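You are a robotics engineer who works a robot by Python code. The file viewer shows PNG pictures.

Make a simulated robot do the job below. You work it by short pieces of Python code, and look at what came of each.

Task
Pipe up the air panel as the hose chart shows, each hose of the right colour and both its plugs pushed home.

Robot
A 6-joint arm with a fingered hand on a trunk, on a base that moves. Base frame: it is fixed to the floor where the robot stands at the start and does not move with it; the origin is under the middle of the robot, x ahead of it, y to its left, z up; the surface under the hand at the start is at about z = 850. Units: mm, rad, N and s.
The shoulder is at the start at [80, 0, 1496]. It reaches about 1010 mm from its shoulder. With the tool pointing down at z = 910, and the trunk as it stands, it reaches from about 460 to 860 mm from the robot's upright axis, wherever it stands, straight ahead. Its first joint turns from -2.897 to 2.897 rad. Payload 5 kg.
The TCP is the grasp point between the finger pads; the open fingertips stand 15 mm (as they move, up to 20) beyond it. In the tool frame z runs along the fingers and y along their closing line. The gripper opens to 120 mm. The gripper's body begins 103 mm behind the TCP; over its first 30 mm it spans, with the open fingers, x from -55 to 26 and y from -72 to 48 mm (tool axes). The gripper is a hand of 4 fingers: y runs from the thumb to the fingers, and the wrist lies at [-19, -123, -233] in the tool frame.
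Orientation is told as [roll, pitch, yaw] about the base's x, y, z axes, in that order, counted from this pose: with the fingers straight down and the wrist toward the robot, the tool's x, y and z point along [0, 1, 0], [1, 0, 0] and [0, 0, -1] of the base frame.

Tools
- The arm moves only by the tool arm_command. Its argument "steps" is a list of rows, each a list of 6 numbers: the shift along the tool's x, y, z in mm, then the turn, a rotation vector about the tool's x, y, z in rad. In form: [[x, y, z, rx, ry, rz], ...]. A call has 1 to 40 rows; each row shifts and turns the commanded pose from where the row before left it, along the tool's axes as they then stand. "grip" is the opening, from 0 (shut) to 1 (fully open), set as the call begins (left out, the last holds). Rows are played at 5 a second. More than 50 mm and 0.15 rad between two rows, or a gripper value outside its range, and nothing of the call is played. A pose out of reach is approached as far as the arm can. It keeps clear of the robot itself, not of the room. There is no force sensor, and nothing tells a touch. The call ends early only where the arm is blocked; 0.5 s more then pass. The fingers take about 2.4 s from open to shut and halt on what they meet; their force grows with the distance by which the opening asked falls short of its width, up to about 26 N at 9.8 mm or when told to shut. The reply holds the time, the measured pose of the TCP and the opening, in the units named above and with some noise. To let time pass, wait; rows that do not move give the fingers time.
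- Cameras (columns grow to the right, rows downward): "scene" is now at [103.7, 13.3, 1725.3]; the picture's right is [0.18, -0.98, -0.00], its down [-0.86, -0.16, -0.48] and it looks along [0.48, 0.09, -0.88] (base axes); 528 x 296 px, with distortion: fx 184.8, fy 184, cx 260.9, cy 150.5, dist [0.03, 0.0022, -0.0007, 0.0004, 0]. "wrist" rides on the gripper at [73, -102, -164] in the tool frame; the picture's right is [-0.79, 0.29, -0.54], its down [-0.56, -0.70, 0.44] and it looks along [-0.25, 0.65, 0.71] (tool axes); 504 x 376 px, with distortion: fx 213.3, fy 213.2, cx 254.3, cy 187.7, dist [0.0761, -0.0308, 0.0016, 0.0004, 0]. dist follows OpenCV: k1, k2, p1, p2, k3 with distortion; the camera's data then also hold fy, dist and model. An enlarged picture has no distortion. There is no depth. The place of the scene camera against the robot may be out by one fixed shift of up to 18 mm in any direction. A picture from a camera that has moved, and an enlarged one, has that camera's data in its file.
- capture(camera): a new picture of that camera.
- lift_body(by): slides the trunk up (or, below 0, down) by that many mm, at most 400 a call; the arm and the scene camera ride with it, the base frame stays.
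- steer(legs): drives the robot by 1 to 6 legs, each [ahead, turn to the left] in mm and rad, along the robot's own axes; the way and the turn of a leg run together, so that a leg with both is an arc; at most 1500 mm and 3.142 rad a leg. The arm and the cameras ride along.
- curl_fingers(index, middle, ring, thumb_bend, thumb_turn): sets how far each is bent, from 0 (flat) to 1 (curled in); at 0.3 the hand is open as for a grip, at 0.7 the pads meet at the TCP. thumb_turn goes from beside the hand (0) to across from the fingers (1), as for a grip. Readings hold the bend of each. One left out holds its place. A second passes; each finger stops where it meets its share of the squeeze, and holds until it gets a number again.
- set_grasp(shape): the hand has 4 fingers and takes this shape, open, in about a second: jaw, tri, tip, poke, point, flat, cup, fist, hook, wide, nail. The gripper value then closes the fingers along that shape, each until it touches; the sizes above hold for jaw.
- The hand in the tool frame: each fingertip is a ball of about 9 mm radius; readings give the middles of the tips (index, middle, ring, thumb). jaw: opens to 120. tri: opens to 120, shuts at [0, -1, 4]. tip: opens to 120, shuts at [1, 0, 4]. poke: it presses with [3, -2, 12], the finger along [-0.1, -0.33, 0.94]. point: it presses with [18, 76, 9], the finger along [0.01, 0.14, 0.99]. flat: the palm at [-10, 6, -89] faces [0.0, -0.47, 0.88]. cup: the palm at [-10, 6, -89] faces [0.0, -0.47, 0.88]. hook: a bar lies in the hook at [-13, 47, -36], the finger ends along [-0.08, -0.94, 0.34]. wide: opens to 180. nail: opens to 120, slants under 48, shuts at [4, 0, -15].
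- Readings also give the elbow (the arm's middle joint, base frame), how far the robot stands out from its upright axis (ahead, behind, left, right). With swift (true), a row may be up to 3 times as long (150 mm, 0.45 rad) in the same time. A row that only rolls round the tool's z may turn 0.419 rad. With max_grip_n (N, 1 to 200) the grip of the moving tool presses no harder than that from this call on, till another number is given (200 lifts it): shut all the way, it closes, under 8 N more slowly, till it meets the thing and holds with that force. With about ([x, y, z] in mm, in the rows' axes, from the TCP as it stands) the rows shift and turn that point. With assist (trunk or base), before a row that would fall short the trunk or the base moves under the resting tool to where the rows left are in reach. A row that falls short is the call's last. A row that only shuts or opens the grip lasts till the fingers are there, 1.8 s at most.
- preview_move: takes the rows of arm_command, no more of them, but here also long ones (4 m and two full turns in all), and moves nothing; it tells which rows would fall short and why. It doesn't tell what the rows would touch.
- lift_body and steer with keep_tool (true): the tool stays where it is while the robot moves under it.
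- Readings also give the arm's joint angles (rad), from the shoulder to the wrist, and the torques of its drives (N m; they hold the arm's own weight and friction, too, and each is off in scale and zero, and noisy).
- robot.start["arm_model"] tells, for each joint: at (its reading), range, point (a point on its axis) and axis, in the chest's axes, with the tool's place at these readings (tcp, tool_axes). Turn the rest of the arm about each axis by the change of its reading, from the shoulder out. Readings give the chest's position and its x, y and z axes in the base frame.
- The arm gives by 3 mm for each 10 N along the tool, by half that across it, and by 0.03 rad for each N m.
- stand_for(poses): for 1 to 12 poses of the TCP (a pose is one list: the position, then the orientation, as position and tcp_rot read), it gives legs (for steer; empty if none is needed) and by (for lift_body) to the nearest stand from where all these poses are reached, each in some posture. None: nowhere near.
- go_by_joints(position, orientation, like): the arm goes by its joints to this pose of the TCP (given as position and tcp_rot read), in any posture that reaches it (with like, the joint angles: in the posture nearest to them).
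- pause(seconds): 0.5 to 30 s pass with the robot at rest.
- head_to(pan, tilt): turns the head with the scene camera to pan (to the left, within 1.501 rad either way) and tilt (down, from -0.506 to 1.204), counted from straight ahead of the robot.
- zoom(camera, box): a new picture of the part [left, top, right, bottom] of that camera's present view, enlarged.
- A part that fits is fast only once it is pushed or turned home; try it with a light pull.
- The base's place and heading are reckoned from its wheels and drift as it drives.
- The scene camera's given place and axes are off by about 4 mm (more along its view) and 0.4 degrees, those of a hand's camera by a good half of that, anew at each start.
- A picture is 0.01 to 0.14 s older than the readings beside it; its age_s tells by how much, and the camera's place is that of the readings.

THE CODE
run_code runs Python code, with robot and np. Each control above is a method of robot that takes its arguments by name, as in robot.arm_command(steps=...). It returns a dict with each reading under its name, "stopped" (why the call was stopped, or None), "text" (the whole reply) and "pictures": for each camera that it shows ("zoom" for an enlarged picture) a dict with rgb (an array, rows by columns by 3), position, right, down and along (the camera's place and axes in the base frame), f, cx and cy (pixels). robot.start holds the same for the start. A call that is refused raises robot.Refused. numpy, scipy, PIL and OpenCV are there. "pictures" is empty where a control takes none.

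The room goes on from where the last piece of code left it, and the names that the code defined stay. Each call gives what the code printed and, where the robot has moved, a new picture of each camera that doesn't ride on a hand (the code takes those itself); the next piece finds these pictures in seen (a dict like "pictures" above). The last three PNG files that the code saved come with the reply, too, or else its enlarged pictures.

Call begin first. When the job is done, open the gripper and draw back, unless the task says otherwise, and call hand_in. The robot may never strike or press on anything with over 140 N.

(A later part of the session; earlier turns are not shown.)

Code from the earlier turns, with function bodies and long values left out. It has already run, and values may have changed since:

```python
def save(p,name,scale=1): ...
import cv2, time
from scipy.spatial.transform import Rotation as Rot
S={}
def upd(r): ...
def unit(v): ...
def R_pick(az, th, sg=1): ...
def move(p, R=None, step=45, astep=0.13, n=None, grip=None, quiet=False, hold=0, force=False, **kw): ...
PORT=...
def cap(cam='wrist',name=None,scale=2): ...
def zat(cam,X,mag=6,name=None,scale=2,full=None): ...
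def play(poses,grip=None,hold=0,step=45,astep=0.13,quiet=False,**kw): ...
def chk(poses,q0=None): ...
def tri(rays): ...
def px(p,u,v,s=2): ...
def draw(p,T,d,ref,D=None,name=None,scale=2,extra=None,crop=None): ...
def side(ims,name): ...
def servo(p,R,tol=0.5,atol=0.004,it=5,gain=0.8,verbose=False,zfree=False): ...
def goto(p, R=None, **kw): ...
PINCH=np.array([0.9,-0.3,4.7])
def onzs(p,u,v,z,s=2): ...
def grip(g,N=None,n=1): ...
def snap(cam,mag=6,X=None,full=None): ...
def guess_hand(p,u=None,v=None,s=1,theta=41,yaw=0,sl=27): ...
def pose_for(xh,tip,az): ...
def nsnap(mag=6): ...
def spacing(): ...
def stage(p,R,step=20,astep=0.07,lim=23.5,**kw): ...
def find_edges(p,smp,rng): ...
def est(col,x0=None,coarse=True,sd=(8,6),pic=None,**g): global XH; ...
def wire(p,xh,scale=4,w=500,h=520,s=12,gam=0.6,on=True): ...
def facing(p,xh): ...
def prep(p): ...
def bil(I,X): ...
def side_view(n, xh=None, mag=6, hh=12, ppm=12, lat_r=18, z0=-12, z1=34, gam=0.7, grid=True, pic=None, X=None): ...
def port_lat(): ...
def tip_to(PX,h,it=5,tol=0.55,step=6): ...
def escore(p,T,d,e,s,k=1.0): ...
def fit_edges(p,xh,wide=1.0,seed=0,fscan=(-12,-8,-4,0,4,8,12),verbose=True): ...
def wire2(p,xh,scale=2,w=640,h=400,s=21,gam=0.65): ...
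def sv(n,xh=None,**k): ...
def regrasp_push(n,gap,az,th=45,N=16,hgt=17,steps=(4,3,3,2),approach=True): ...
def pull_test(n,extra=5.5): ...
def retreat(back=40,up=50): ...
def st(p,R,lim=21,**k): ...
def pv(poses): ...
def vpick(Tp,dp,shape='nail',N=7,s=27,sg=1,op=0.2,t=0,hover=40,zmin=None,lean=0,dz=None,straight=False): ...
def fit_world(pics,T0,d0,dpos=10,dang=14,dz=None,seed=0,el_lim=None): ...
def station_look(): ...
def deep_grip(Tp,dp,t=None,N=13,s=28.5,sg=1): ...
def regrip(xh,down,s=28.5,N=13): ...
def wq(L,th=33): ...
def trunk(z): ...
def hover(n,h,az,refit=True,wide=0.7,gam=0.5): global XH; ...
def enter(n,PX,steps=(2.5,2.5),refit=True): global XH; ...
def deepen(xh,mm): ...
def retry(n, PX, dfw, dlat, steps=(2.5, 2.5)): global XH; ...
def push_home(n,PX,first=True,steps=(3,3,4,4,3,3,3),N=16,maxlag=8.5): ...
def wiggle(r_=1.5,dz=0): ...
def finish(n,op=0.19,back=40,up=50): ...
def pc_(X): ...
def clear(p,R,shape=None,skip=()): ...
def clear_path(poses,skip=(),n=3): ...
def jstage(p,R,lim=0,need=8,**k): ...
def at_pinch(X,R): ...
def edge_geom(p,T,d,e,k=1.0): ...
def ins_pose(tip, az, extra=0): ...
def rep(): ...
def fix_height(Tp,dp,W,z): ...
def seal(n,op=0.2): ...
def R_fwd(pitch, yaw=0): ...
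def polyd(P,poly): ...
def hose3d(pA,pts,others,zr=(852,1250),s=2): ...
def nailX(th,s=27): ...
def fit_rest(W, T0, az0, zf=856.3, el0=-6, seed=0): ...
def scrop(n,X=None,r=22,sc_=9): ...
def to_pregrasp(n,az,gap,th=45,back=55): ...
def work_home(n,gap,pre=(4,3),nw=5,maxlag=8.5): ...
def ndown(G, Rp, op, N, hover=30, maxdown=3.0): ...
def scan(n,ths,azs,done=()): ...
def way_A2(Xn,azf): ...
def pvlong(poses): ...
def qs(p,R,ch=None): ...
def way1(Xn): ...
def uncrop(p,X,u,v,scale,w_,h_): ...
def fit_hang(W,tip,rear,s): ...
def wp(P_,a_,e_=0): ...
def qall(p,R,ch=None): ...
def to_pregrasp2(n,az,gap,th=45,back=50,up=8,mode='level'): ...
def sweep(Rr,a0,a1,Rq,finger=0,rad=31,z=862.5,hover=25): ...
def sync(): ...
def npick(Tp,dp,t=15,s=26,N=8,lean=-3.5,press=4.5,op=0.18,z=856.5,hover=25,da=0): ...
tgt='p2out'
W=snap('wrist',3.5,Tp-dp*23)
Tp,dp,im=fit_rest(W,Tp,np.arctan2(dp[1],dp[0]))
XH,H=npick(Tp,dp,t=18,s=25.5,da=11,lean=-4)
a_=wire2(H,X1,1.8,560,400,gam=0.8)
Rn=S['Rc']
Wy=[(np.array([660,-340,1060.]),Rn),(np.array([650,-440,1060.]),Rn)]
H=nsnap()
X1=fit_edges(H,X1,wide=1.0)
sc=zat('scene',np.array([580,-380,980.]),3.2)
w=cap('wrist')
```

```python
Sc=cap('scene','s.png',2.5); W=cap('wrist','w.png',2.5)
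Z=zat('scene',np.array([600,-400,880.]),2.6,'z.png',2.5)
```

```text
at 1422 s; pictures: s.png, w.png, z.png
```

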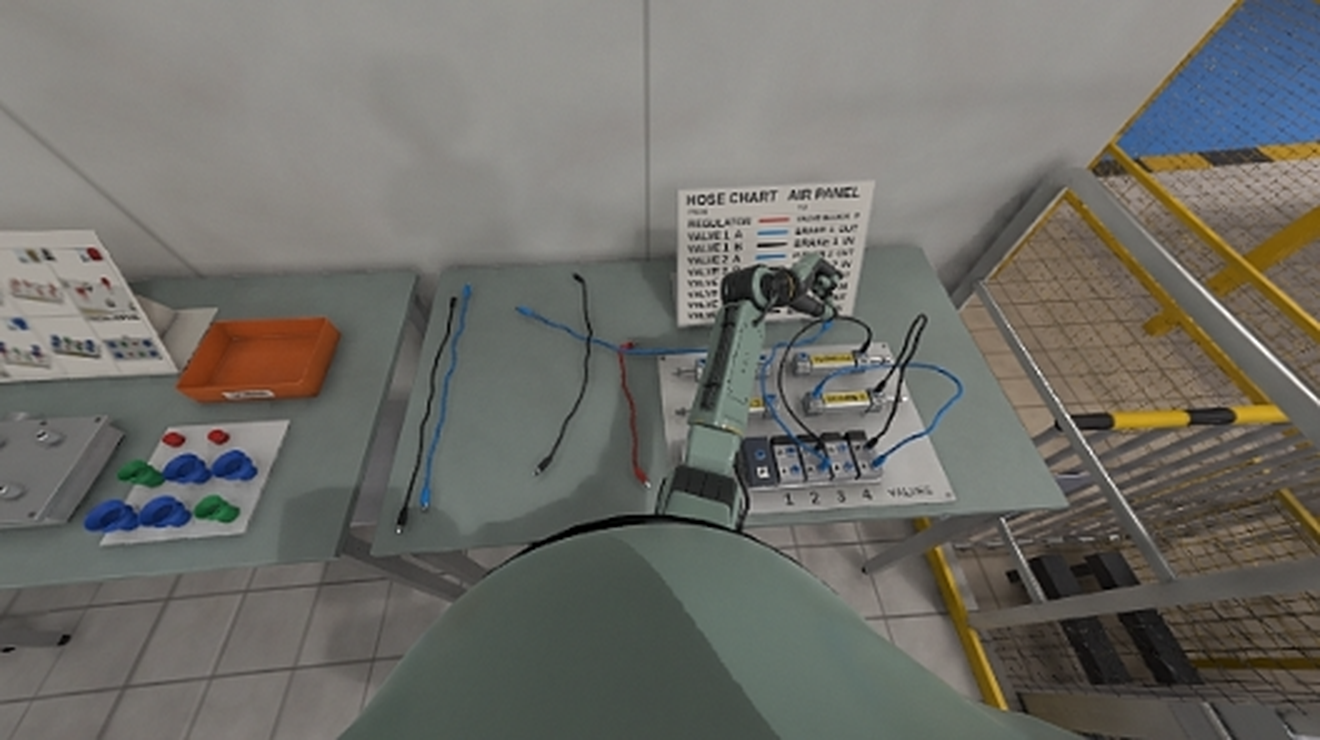

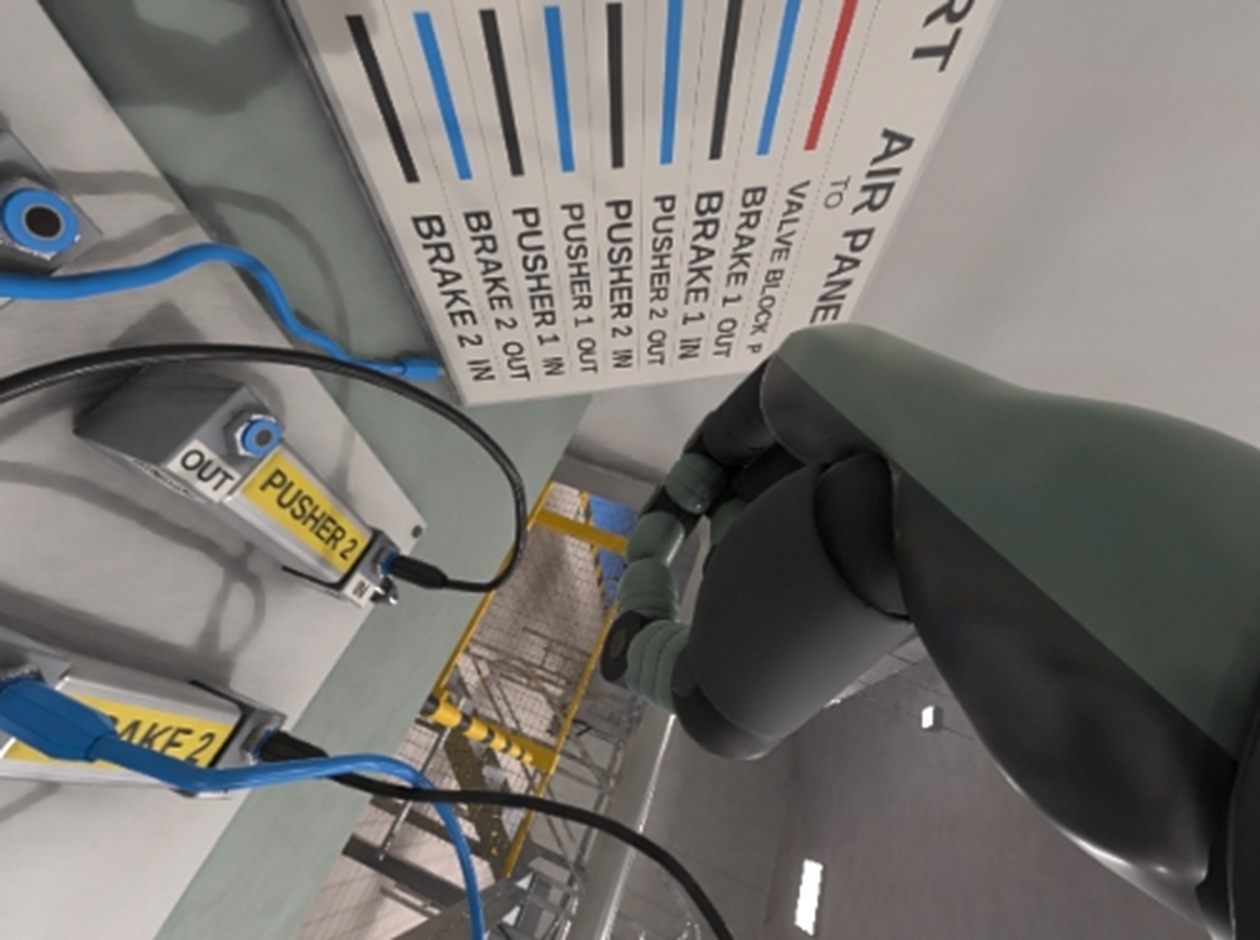

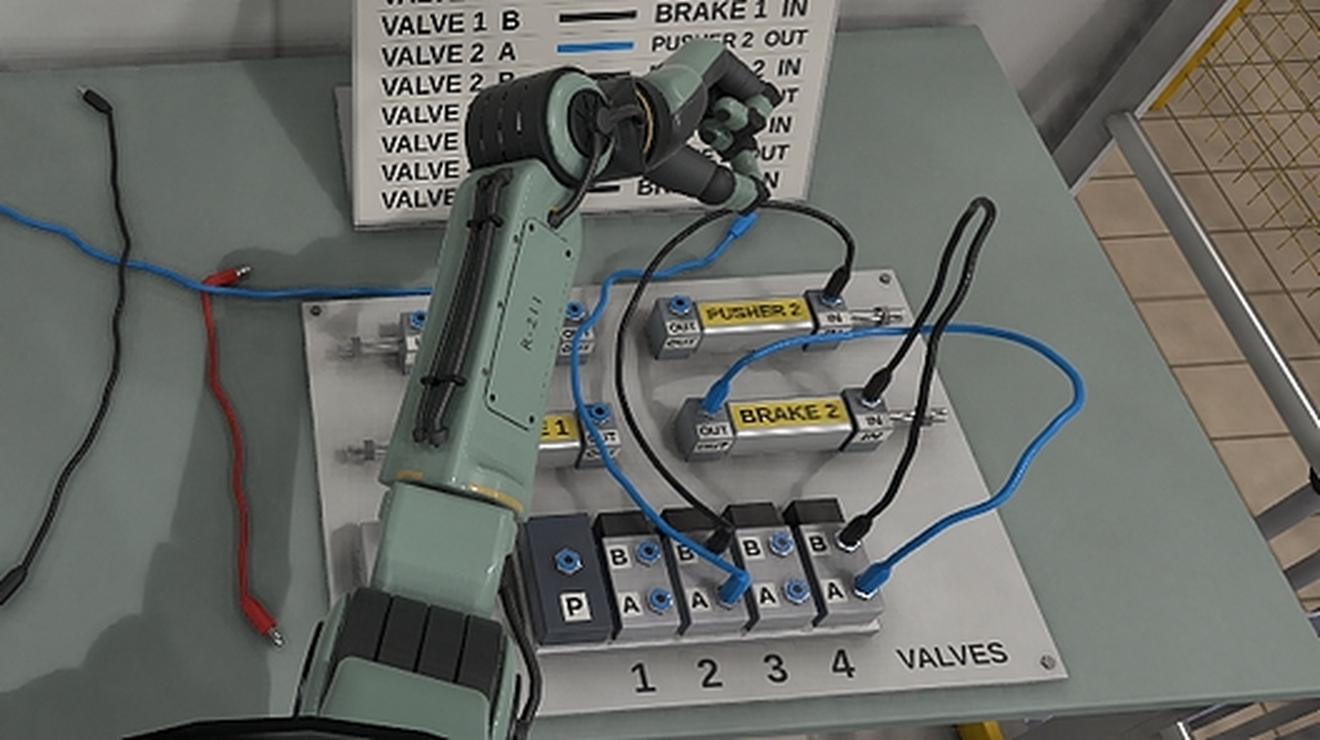

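```python
scan('p2out',(10,20,30,40,50),(-60,-75,-90,-105,-120,-135))
Rq=R_pick(np.radians(15),np.radians(8))
print(qall(np.array([605,-325,890.]),Rq), qall(np.array([640,-80,1000.]),R_pick(np.radians(45),np.radians(8))))
W0=cap('wrist')
jstage(np.array([590,-300,1030.]),Rq)
upd(robot.set_grasp(shape='tip')); grip(0.2,4,0)
W1=cap('wrist','w.png',2.5); Z=zat('scene',np.array([600,-400,880.]),3,'z.png',2.5)
```

```text
p2out 10 -60:-22 valves | -75:2 valves | -90:-22 b1 | -105:-3 b1 | -120:-22 p1 | -135:-1 p1
p2out 20 -60:-18 valves | -75:0 valves | -90:-10 b1 | -105:1 b1 | -120:-10 p1 | -135:5 p1
p2out 30 -60:12 valves | -75:16 p2 | -90:17 p2 | -105:17 p2 | -120:16 p2 | -135:16 p2
p2out 40 -60:16 p2 | -75:17 p2 | -90:17 p2 | -105:17 p2 | -120:17 p2 | -135:17 p2
p2out 50 -60:16 p2 | -75:17 p2 | -90:17 p2 | -105:17 p2 | -120:17 p2 | -135:17 p2
[array([ 0.46,  0.29,  0.  ,  1.44, -0.42, -1.21,  0.94])] [array([ 0.07,  0.21,  0.  ,  1.88, -0.32, -1.51,  0.69])]
jpath n 19 low 1017 tcp box [ 590. -434. 1030.] [ 645. -300. 1056.] hand xmax 703 margin 0.41
clearance (107.3, 'port b2out', 4)
at [ 590.6 -299.3 1029.9] spacing 15.3
grip 0.2 w 25.7 [2.3, 20.3, 5.3] [-0.6, -22.1, 3.1]
at 1430 s; pictures: scene, w.png, z.png
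```

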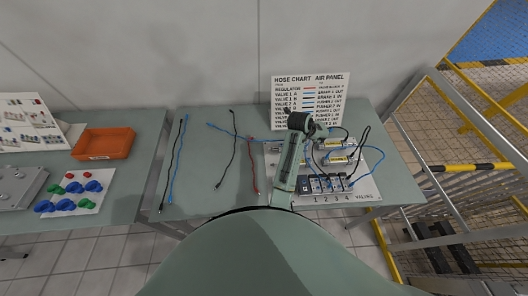

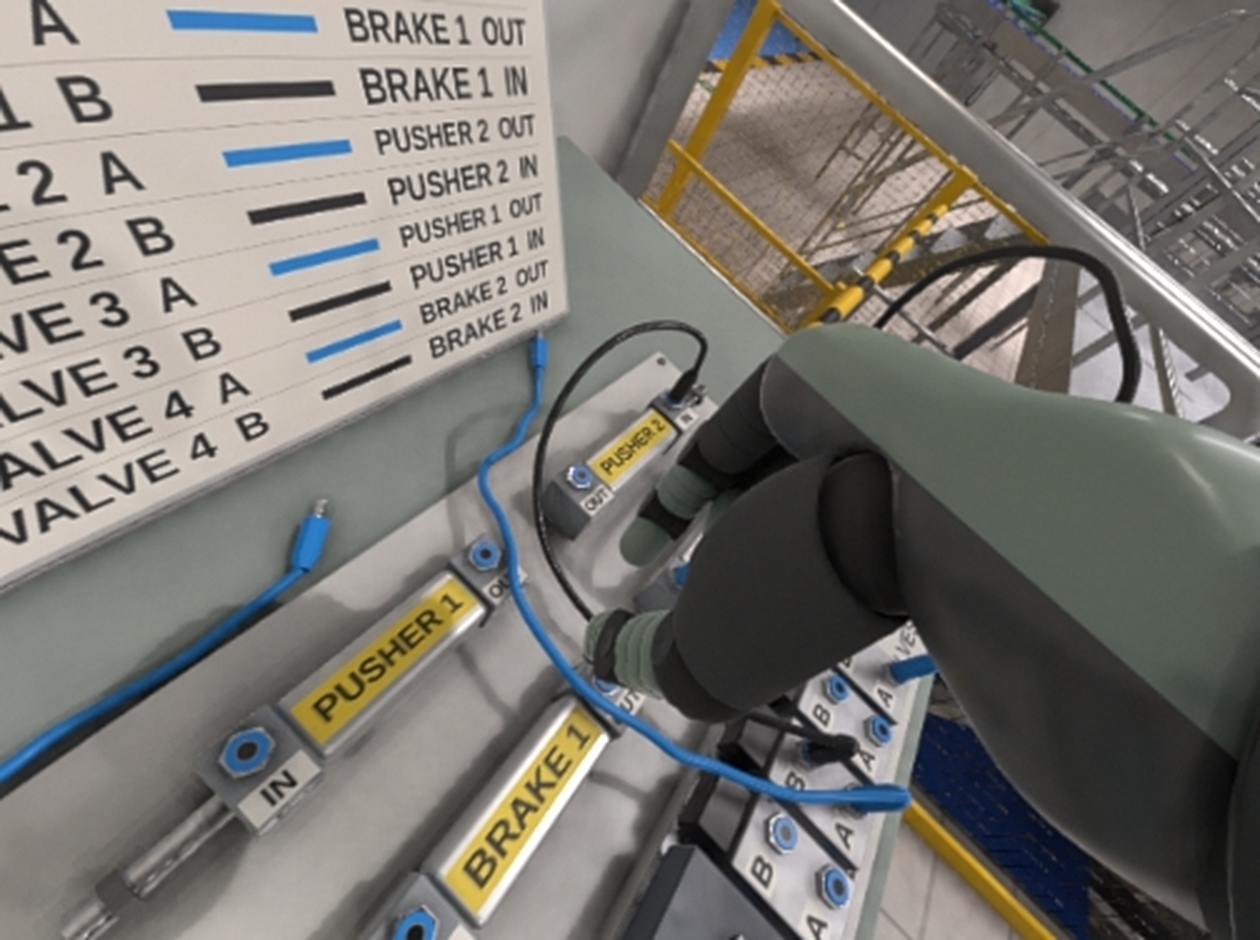

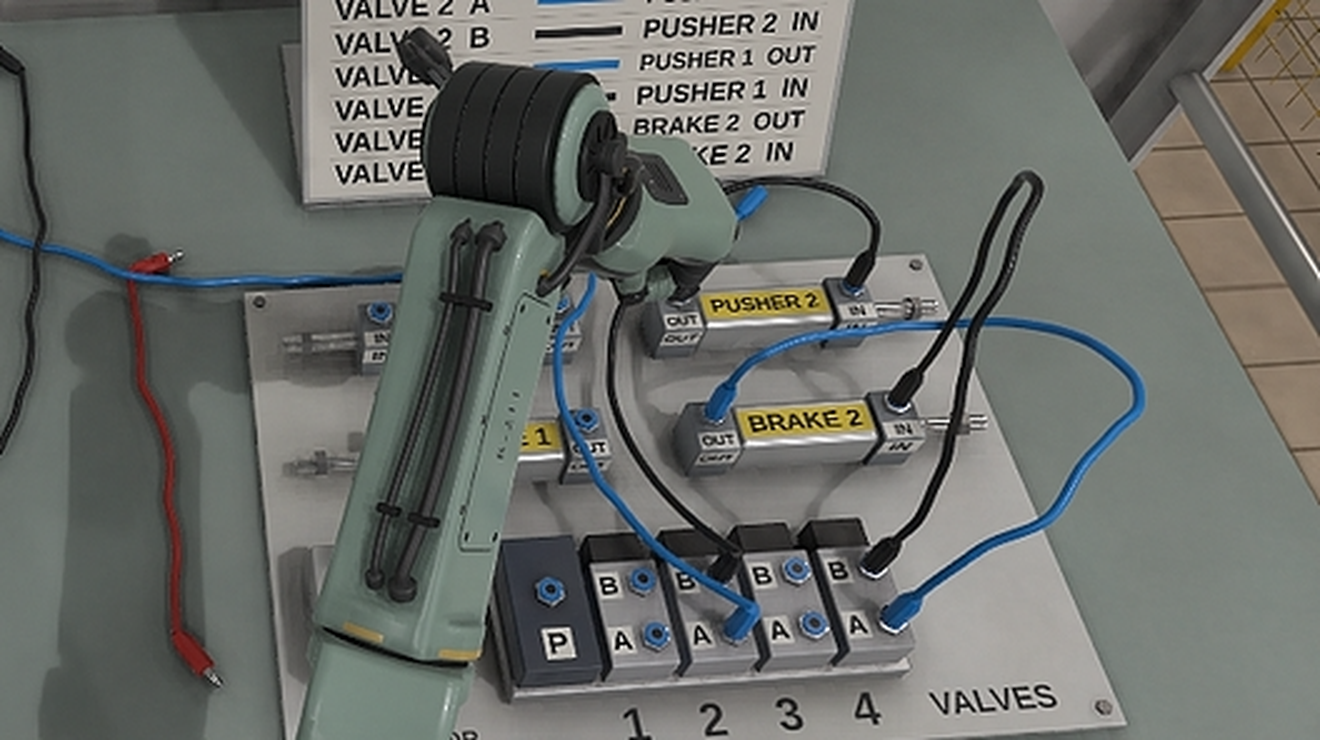

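```python
polyB=np.array([(752,608),(700,570),(645,530),(600,480),(570,430),(558,385),(562,335),(582,310),(590,278)],float)
polyK=np.array([(738,555),(690,512),(645,460),(618,410),(610,360),(620,305)],float)
B3d=hose3d(W1,[(780,790),(690,758),(620,715),(560,660),(522,605),(510,560)],[(Z,polyB)],s=2.5)
K3d=hose3d(W1,[(588,617),(555,570),(540,520)],[(Z,polyK)],s=2.5)
for u,v in [(487,470),(520,437),(538,380),(539,333),(322,502),(302,570)]: print(onzs(W1,u,v,854,2.5))
```

```text
(780, 790) [ 525. -262. 1055.] res 0.0
(690, 758) [ 501. -306.  927.] res 0.0
(620, 715) [ 543. -299.  926.] res 0.0
(560, 660) [ 583. -308.  904.] res 0.0
(522, 605) [ 619. -322.  892.] res 0.1
(510, 560) [ 643. -338.  893.] res 0.1
(588, 617) [ 581. -359.  863.] res 1.5
(555, 570) [ 619. -363.  874.] res 0.1
(540, 520) [ 648. -375.  891.] res 0.1
[ 707.051 -399.019  854.   ]
[ 711.289 -442.019  854.   ]
[ 741.385 -501.561  854.   ]
[ 777.778 -547.19   854.   ]
[ 756.429 -304.629  854.   ]
[ 728.677 -269.113  854.   ]
at 1430 s; pictures: none, as the robot has not moved
```

```python
move(np.array([590,-215,985.]),Rq,step=30,hold=1)
W2=cap('wrist','w.png',2.5)
```

```text
at [ 589.6 -213.9  985.3] err [-0.4  1.1  0.3] [ 0.    -0.001 -0.005] w 25.9 margin 0.41
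at 1431 s; pictures: scene, w.png
```

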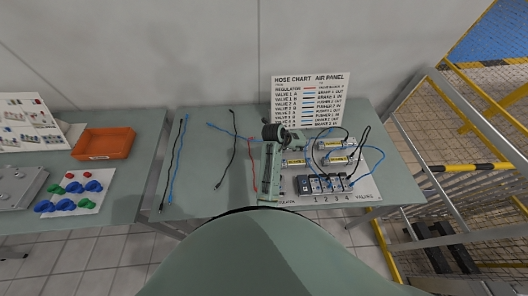

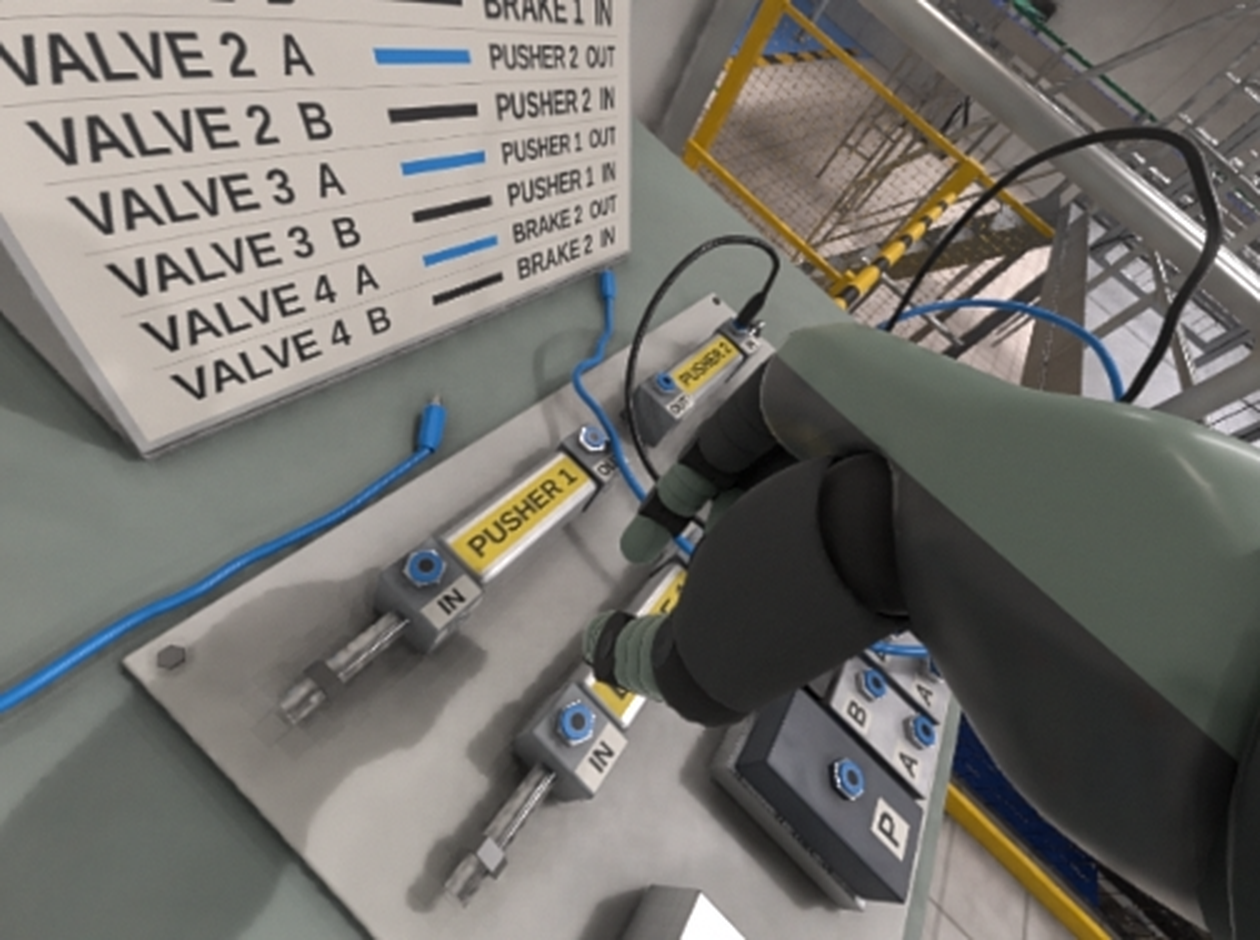

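```python
polyB2=np.array([(688,548),(665,522),(640,494),(620,462),(610,430),(590,402),(577,380)],float)
polyK2=np.array([(655,478),(640,450),(629,410),(630,365),(645,315)],float)
B3d=hose3d(W1,[(600,700),(575,678),(560,660),(540,635),(522,605),(510,560),(503,520)],[(W2,polyB2),(Z,polyB)],s=2.5)
K3d=hose3d(W1,[(588,617),(570,595),(555,570),(540,520),(540,450)],[(W2,polyK2)],s=2.5)
```

```text
(600, 700) [ 555. -299.  922.] res 13.7
(575, 678) [ 572. -301.  916.] res 2.0
(560, 660) [ 584. -304.  913.] res 2.3
(540, 635) [ 600. -309.  908.] res 4.5
(522, 605) [ 619. -316.  907.] res 4.5
(510, 560) [ 643. -336.  898.] res 4.0
(503, 520) [ 664. -353.  897.] res 0.4
(588, 617) [ 586. -331.  919.] res 23.5
(570, 595) [ 601. -346.  895.] res 7.5
(555, 570) [ 618. -355.  890.] res 0.1
(540, 520) [ 647. -371.  897.] res 0.1
(540, 450) [ 676. -391.  927.] res 0.0
at 1431 s; pictures: none, as the robot has not moved
```

```python
Rq=R_pick(np.radians(0),np.radians(3)); G=np.array([606,-310,890.]); Pg=G-Rq@PINCH
print(clear(Pg,Rq,shape='tip'), qall(Pg,Rq))
grip(0.15,4,0)
move(Pg+[0,0,70],Rq,step=25,quiet=True); goto(Pg+[0,0,36],Rq,step=12,hold=1,quiet=True); servo(Pg+[0,0,36],Rq,tol=1.0,atol=.02,it=2)
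a=snap('wrist',2.5,G+[0,0,18]); ia=draw(a,None,None,None,scale=1.3,extra=[G+[0,0,18]])
goto(Pg+[0,0,14],Rq,step=8,hold=1,quiet=True); b=snap('wrist',2.5,G+[0,0,18]); ib=draw(b,None,None,None,scale=1.3,extra=[G+[0,0,18]])
side([ia,ib],'a.png'); rep()
```

```text
[(9.5, 'p1', 1), (19.0, 'port b1out', 9), (24.6, 'b1', 9)] [array([ 0.36,  0.38,  0.  ,  1.33, -0.59, -1.43,  1.23])]
grip 0.15 w 16.9 [1.8, 18.7, 5.3] [0.2, -17.5, 2.9]
servo left [ 0.255 -1.5    0.246] [-0.006 -0.001  0.003] its 1
[ 604.8 -311.   907.9] lag [-0.074  0.26  -3.134] [1.8, 18.7, 5.3] [0.0, -18.9, 3.0] 20.03 9.29
at 1438 s; pictures: scene, a.png
```

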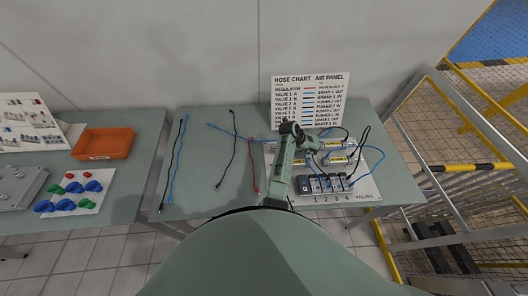

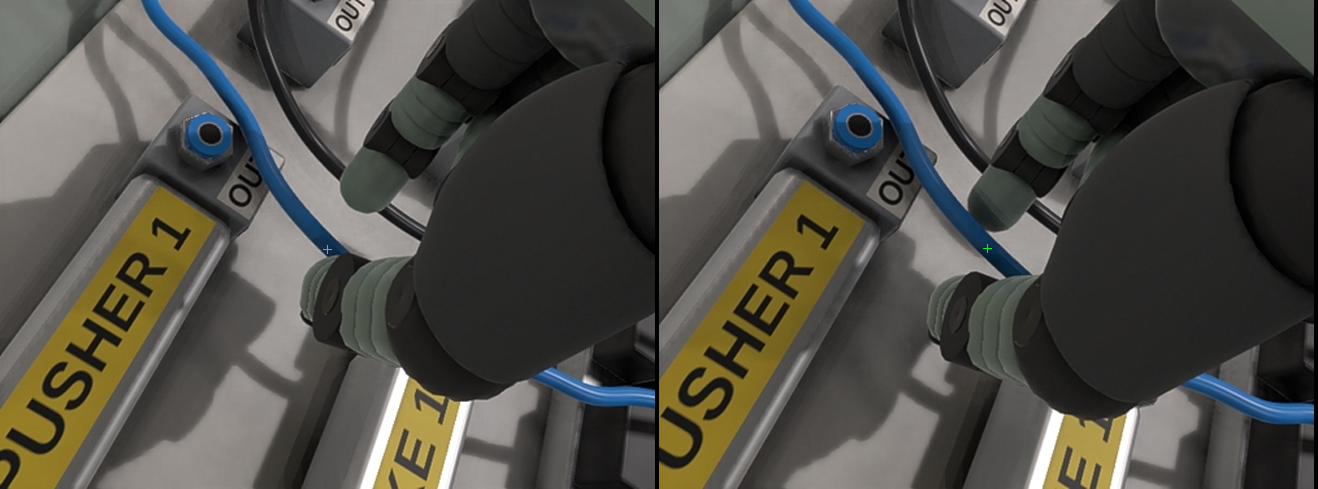

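```python
goto(Pg,Rq,step=6,hold=1,quiet=True); grip(0,4,1); print(spacing())
move(S['pc']+[0,8,60],step=12,hold=1,quiet=True); W=cap('wrist','w.png',2); rep()
```

```text
grip 0 w 0.0 [3.3, 6.7, 5.1] [0.2, -9.0, 3.1]
16.127616066858735
[ 604.9 -301.5  957.6] lag [-0.029  1.06  -0.18 ] [3.3, 6.7, 5.1] [0.2, -9.0, 3.1] 19.45 9.32
at 1443 s; pictures: scene, w.png
```

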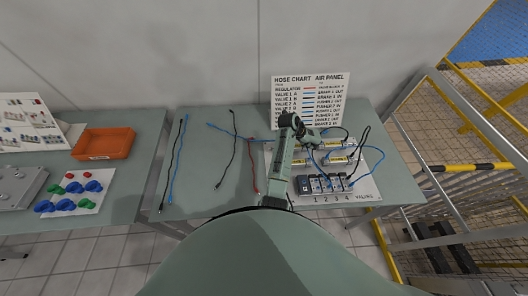

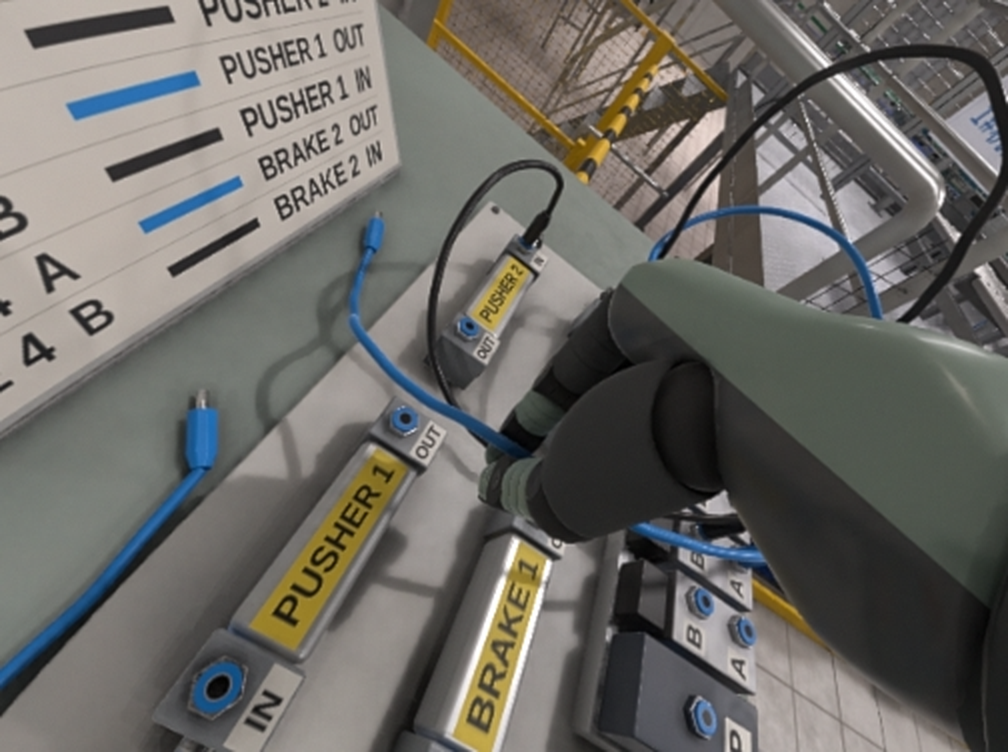

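```python
play([(np.array([605,-295,1020.]),R_pick(np.radians(5),np.radians(3))),(np.array([612,-245,1065.]),R_pick(np.radians(22),np.radians(3)))],step=12,astep=0.05,hold=2)
W=cap('wrist','w.png',2); Z=zat('scene',np.array([650,-250,900.]),3,'z.png',2)
```

```text
at [ 611.4 -244.8 1064.1] err [-0.6  0.2 -0.9] [ 0.005  0.004 -0.002] w 0.0 q [0.304, 0.377, 0.0, 1.848, -0.456, -1.735, 0.712]
at 1447 s; pictures: scene, w.png, z.png
```

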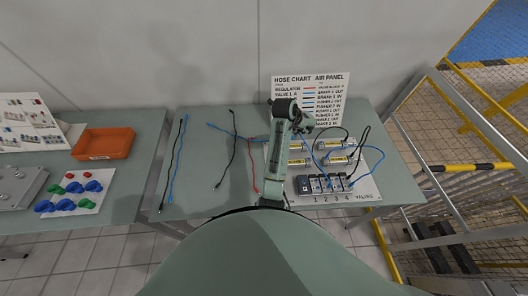

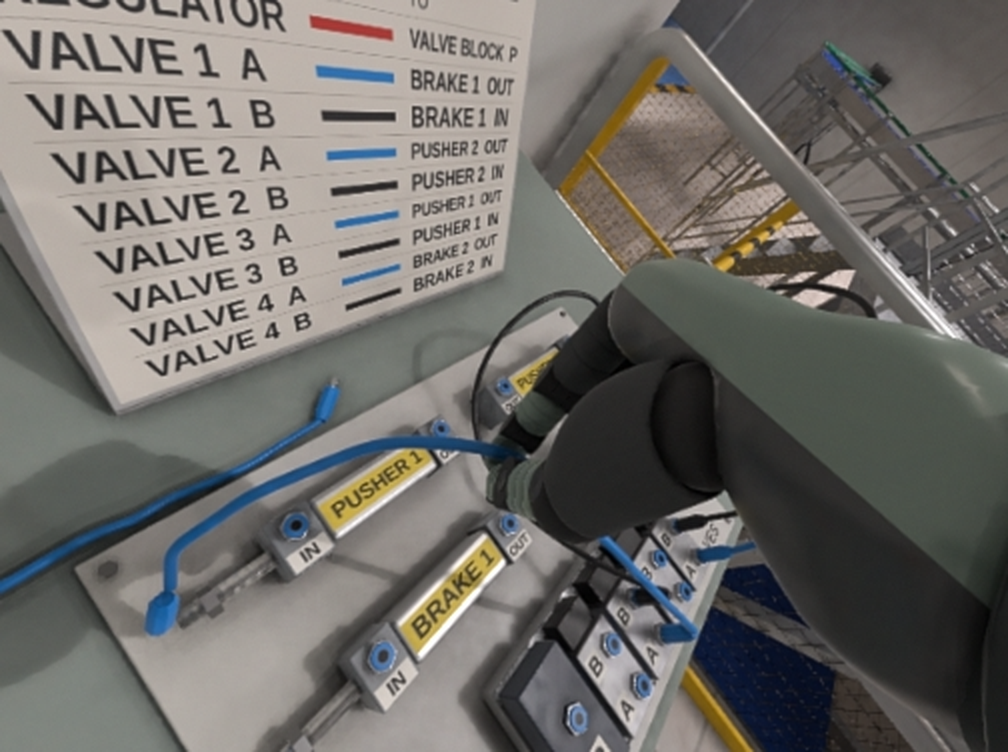

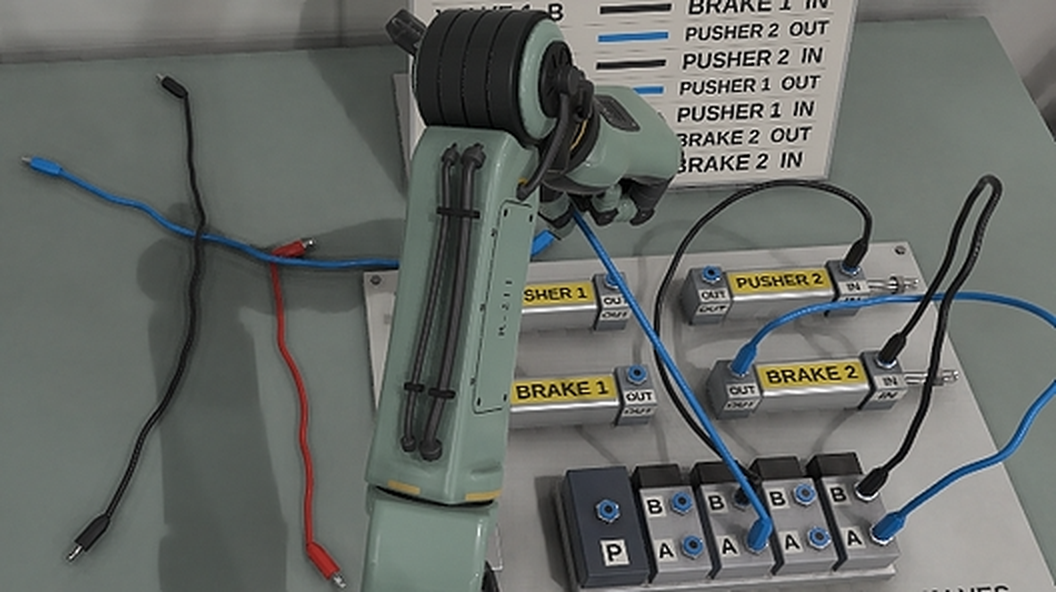

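```python
P=[(np.array([590,-160,1060.]),R_pick(np.radians(42),np.radians(5))),(np.array([570,-70,1030.]),R_pick(np.radians(58),np.radians(8)))]
print([round(np.linalg.norm(p-[391,-366,946])) for p,_ in P], chk(P)[0], pv(P))
play(P,step=12,astep=0.05,hold=3)
W=cap('wrist','w.png',2); Z=zat('scene',np.array([600,-100,900.]),3,'z.png',2)
```

```text
[308, 356] 0.294232262858507 True
at [ 570.5  -72.5 1028.4] err [ 0.5 -2.5 -1.6] [ 0.002  0.003 -0.004] w 0.0 q [0.14, 0.077, 0.0, 2.147, -0.145, -1.583, 0.419]
at 1453 s; pictures: scene, w.png, z.png
```

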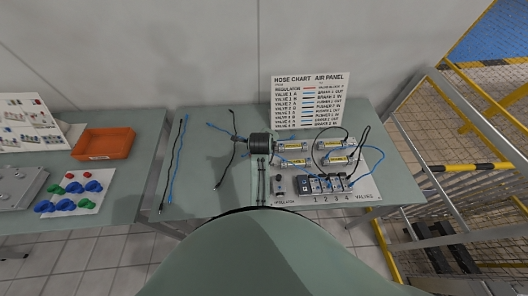

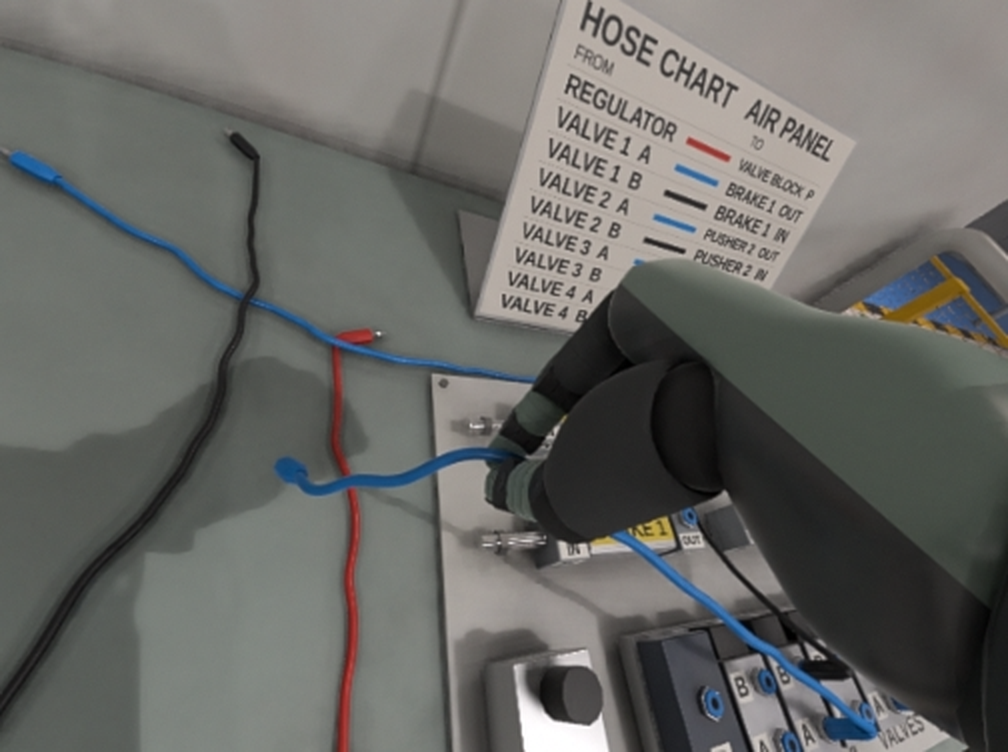

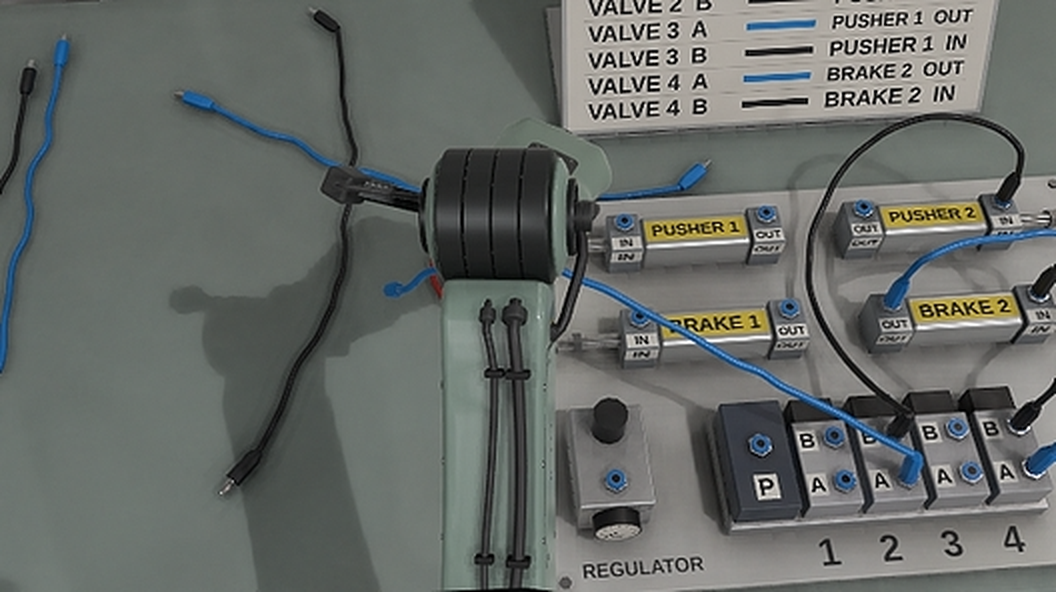

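```python
X,e=tri([px(W,288,468,2),px(Z,391,289,2)]); print(X,e)
Rq=R_pick(np.radians(60),np.radians(8))
move(np.array([575,-62,965.]),Rq,step=10,hold=1,quiet=True); Wa=cap('wrist')
move(np.array([566,-78,915.]),Rq,step=8,hold=2,quiet=True); Wb=cap('wrist'); print(clear(S['p'],S['R']))
side([cv2.resize(np.ascontiguousarray(x['rgb']).astype(np.uint8),None,fx=1.4,fy=1.4,interpolation=cv2.INTER_CUBIC) for x in (Wa,Wb)],'a.png'); Z=zat('scene',np.array([600,-100,900.]),3.5,'z.png',2)
```

```text
[619.445  16.828 909.041] [1.5, 1.5]
[(33.9, 'b1rod', 0), (50.9, 'panel', 0), (52.0, 'table', 0)]
at 1457 s; pictures: scene, a.png, z.png
```

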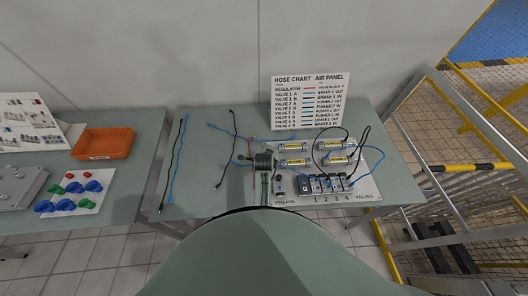

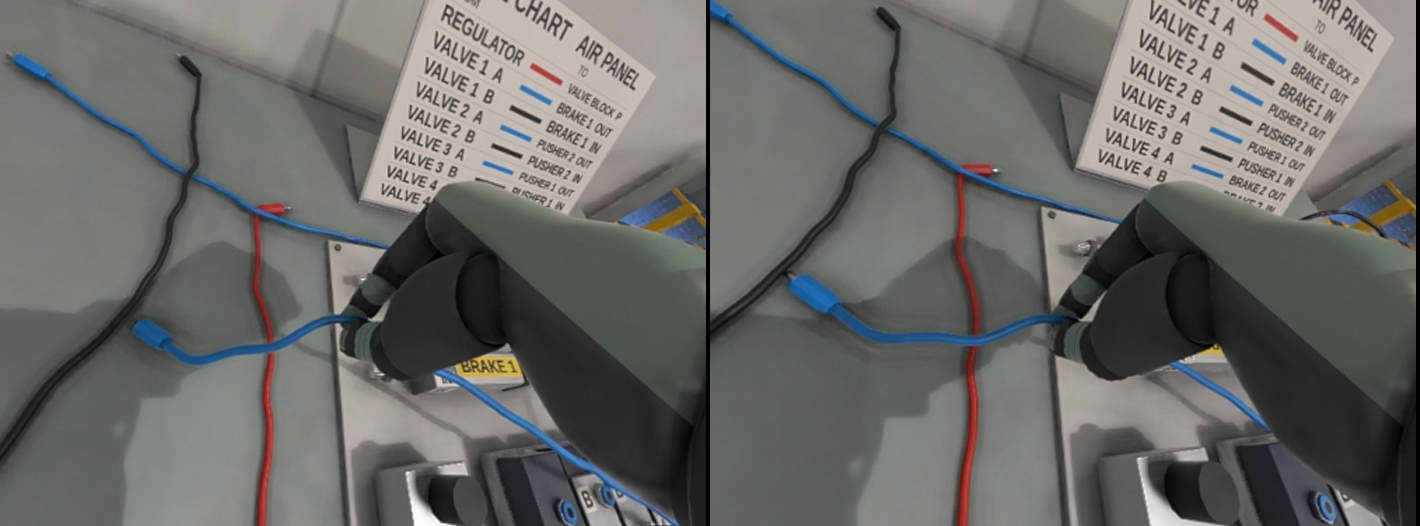

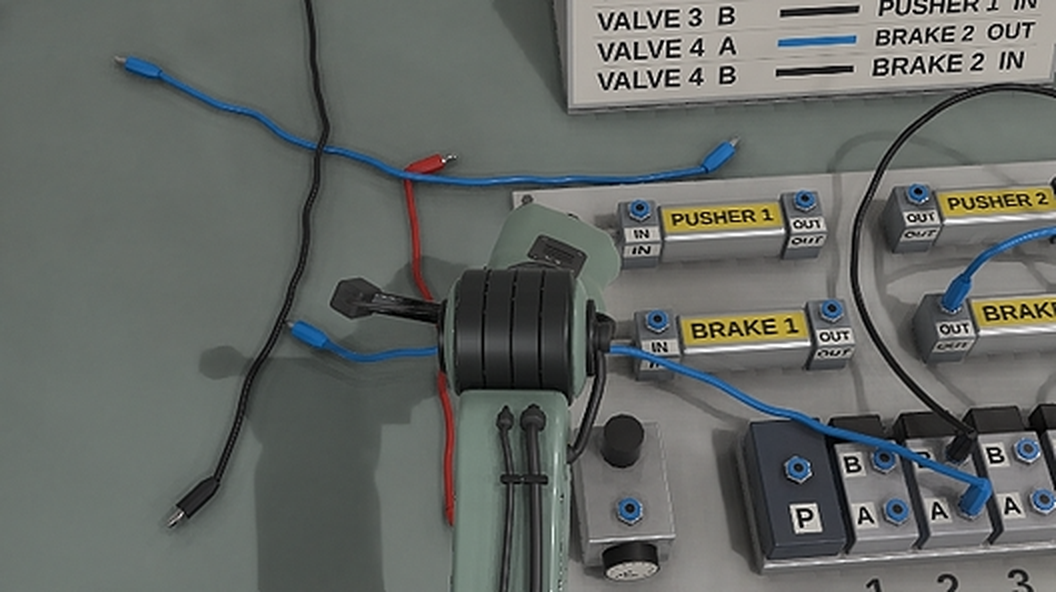

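```python
move(np.array([560,-80,872.]),Rq,step=8,hold=1,quiet=True); print(clear(S['p'],S['R']))
grip(0.2,4,0); move(S['pc']+[0,0,60],step=15,hold=1,quiet=True)
upd(robot.set_grasp(shape='nail')); grip(0.18,8,0)
move(np.array([600,40,925.]),R_pick(np.radians(55),np.radians(15)),step=25,hold=2,quiet=True)
W=cap('wrist','w.png',2); Z=zat('scene',np.array([600,-100,900.]),3.5,'z.png',2)
```

```text
[(6.9, 'b1rod', 6), (8.7, 'table', 0), (10.6, 'panel', 0)]
grip 0.2 w 22.2 [0.9, 21.5, 4.4] [0.1, -22.2, 4.4]
grip 0.18 w 22.7 [3.8, 20.3, -15.1] [2.8, -21.2, -16.9]
at 1467 s; pictures: scene, w.png, z.png
```

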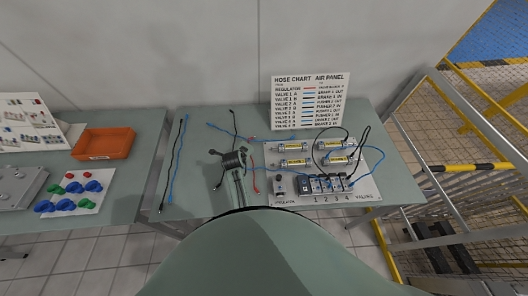

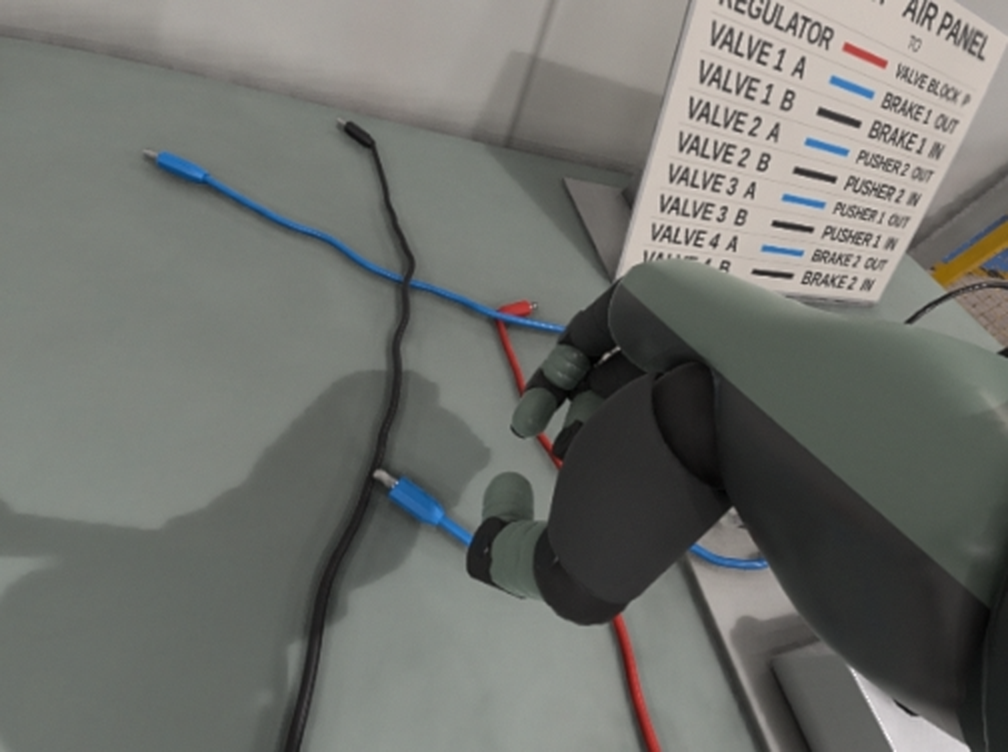

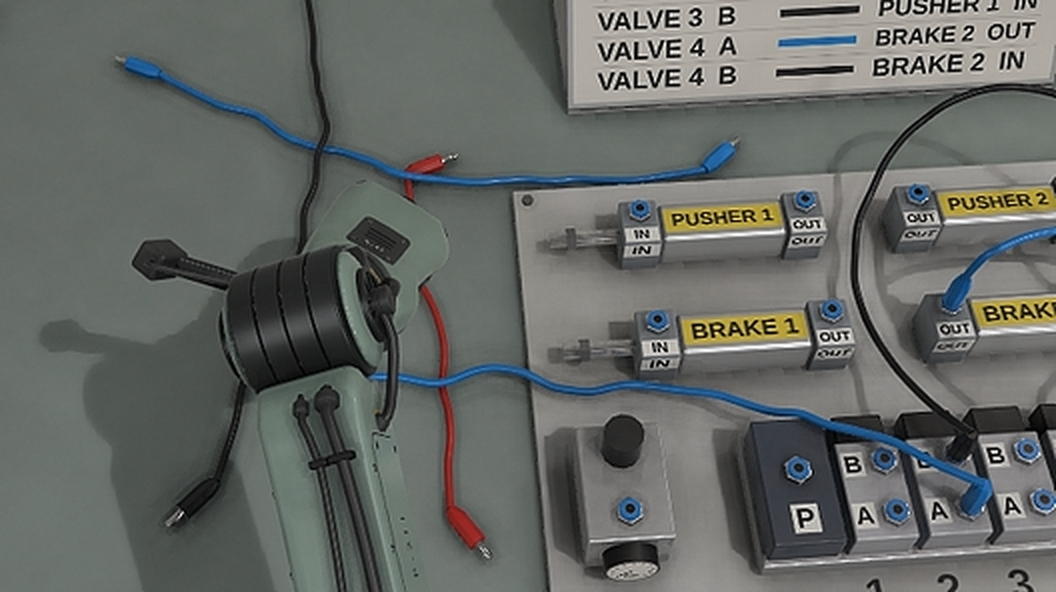

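```python
T0=onzs(W,378,474,855,2); Q0=onzs(W,440,518,857,2); print(T0,Q0,np.linalg.norm(T0-Q0))
Wz=snap('wrist',4,(T0+Q0)/2); d0=unit(T0-Q0)
Tp,dp,im=fit_rest(Wz,T0,np.arctan2(d0[1],d0[0])); side([im],'a.png')
for u,v in [(385,440),(375,470),(355,520),(335,570),(320,620)]: print(onzs(W,u,v,853,2).round())
```

```text
[636.026  90.772 855.   ] [603.186  60.799 857.   ] 44.506825836805405
T [636.461  91.533 856.174] az 42.4 el -0.5 score 124.0
[658.  84. 853.]
[640.  92. 853.]
[613. 105. 853.]
[590. 117. 853.]
[570. 124. 853.]
at 1467 s; pictures: a.png
```

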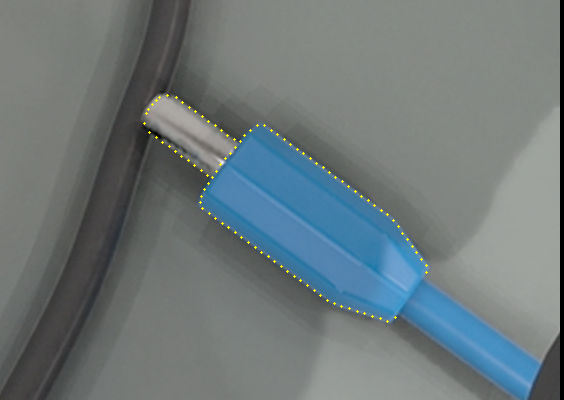

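```python
XH,H=npick(Tp,dp,t=15,s=27,N=8,da=9)
side([wire2(H,XH,2,700,480,gam=0.6)],'a.png')
```

```text
grip 0.18 w 21.6 [3.8, 20.3, -14.8] [3.3, -20.4, -16.5]
servo left [-0.465 -0.28  -1.626] [-0.003  0.005  0.001] its 2
down [-1.535 -0.82   2.026] lag 6.2 tips z [860.69  860.725]
grip 0 w 8.9 [6.2, 10.5, -15.1] [3.4, -17.5, -17.4]
spacing 28.2
lifted, spacing 27.4
tip [28.4 -2.7 -7.1] th,yaw,roll [12.6  2.1 -2.6] facing 6.1 s 25.6 off [-0.7 -0.2  3.2] k -3.9 | alt 61.3@6.2 61.3@6.1 61.3@6.1 61.2@5.9 61.0@5.5 59.3@4.3
at 1479 s; pictures: scene, a.png
```

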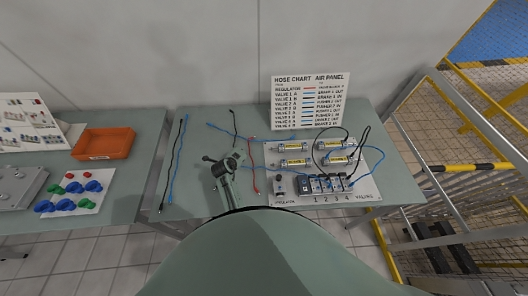

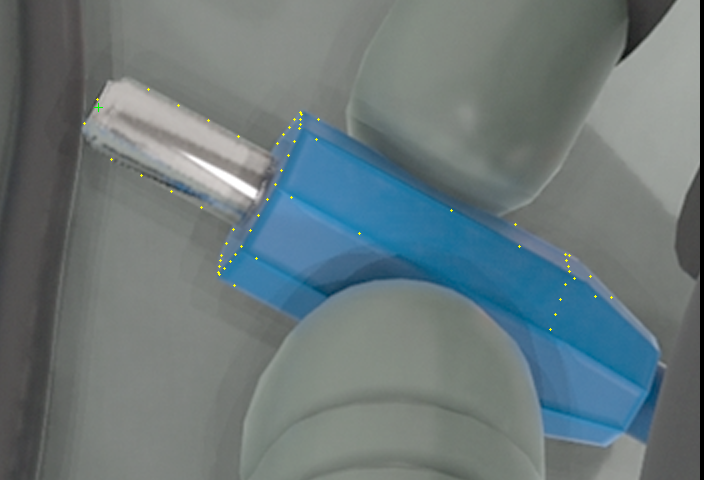

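```python
def Rn(az,t,lean=-3.5): return R_pick(np.radians(az),np.radians(t))@Rot.from_rotvec([np.radians(lean),0,0]).as_matrix()
P=[at_pinch([650,50,930],Rn(52,22)),at_pinch([700,-8,1000],Rn(52,32)),at_pinch([735,-55,1000],Rn(50,32))]
print(clear_path(P),chk(P)[0],pv(P))
for p,R in P: stage(p,R,step=12,astep=0.05,lim=25)
H=nsnap(); XH=fit_edges(H,XH,wide=1.0)
Z=zat('scene',np.array([600,-200,900.]),3.2,'z.png',2); side([wire2(H,XH,1.6,560,400,gam=0.6)],'a.png')
```

```text
(26.5, 'table', 4) 0.8118156157165135 True
at [652.5  49.  913.4] spacing 26.4 [5.5, 10.2, -14.5] [3.4, -16.0, -16.8]
at [703.2  -7.  984.9] spacing 26.4 [5.5, 10.2, -14.5] [3.4, -16.0, -16.8]
at [739.  -53.3 983.4] spacing 27.7 [5.5, 11.1, -14.6] [4.3, -16.5, -17.0]
tip [23.7  1.4 -7.3] th,yaw,roll [16.4 12.  12.9] facing -1.2 s 20.8 off [-0.8 -0.2  2.7] k 0.0 | alt 19.7@-0.7 18.9@-3.3 18.3@-19.2 18.1@-5.7 17.6@-18.9 16.7@-14.5
at 1486 s; pictures: scene, z.png, a.png
```

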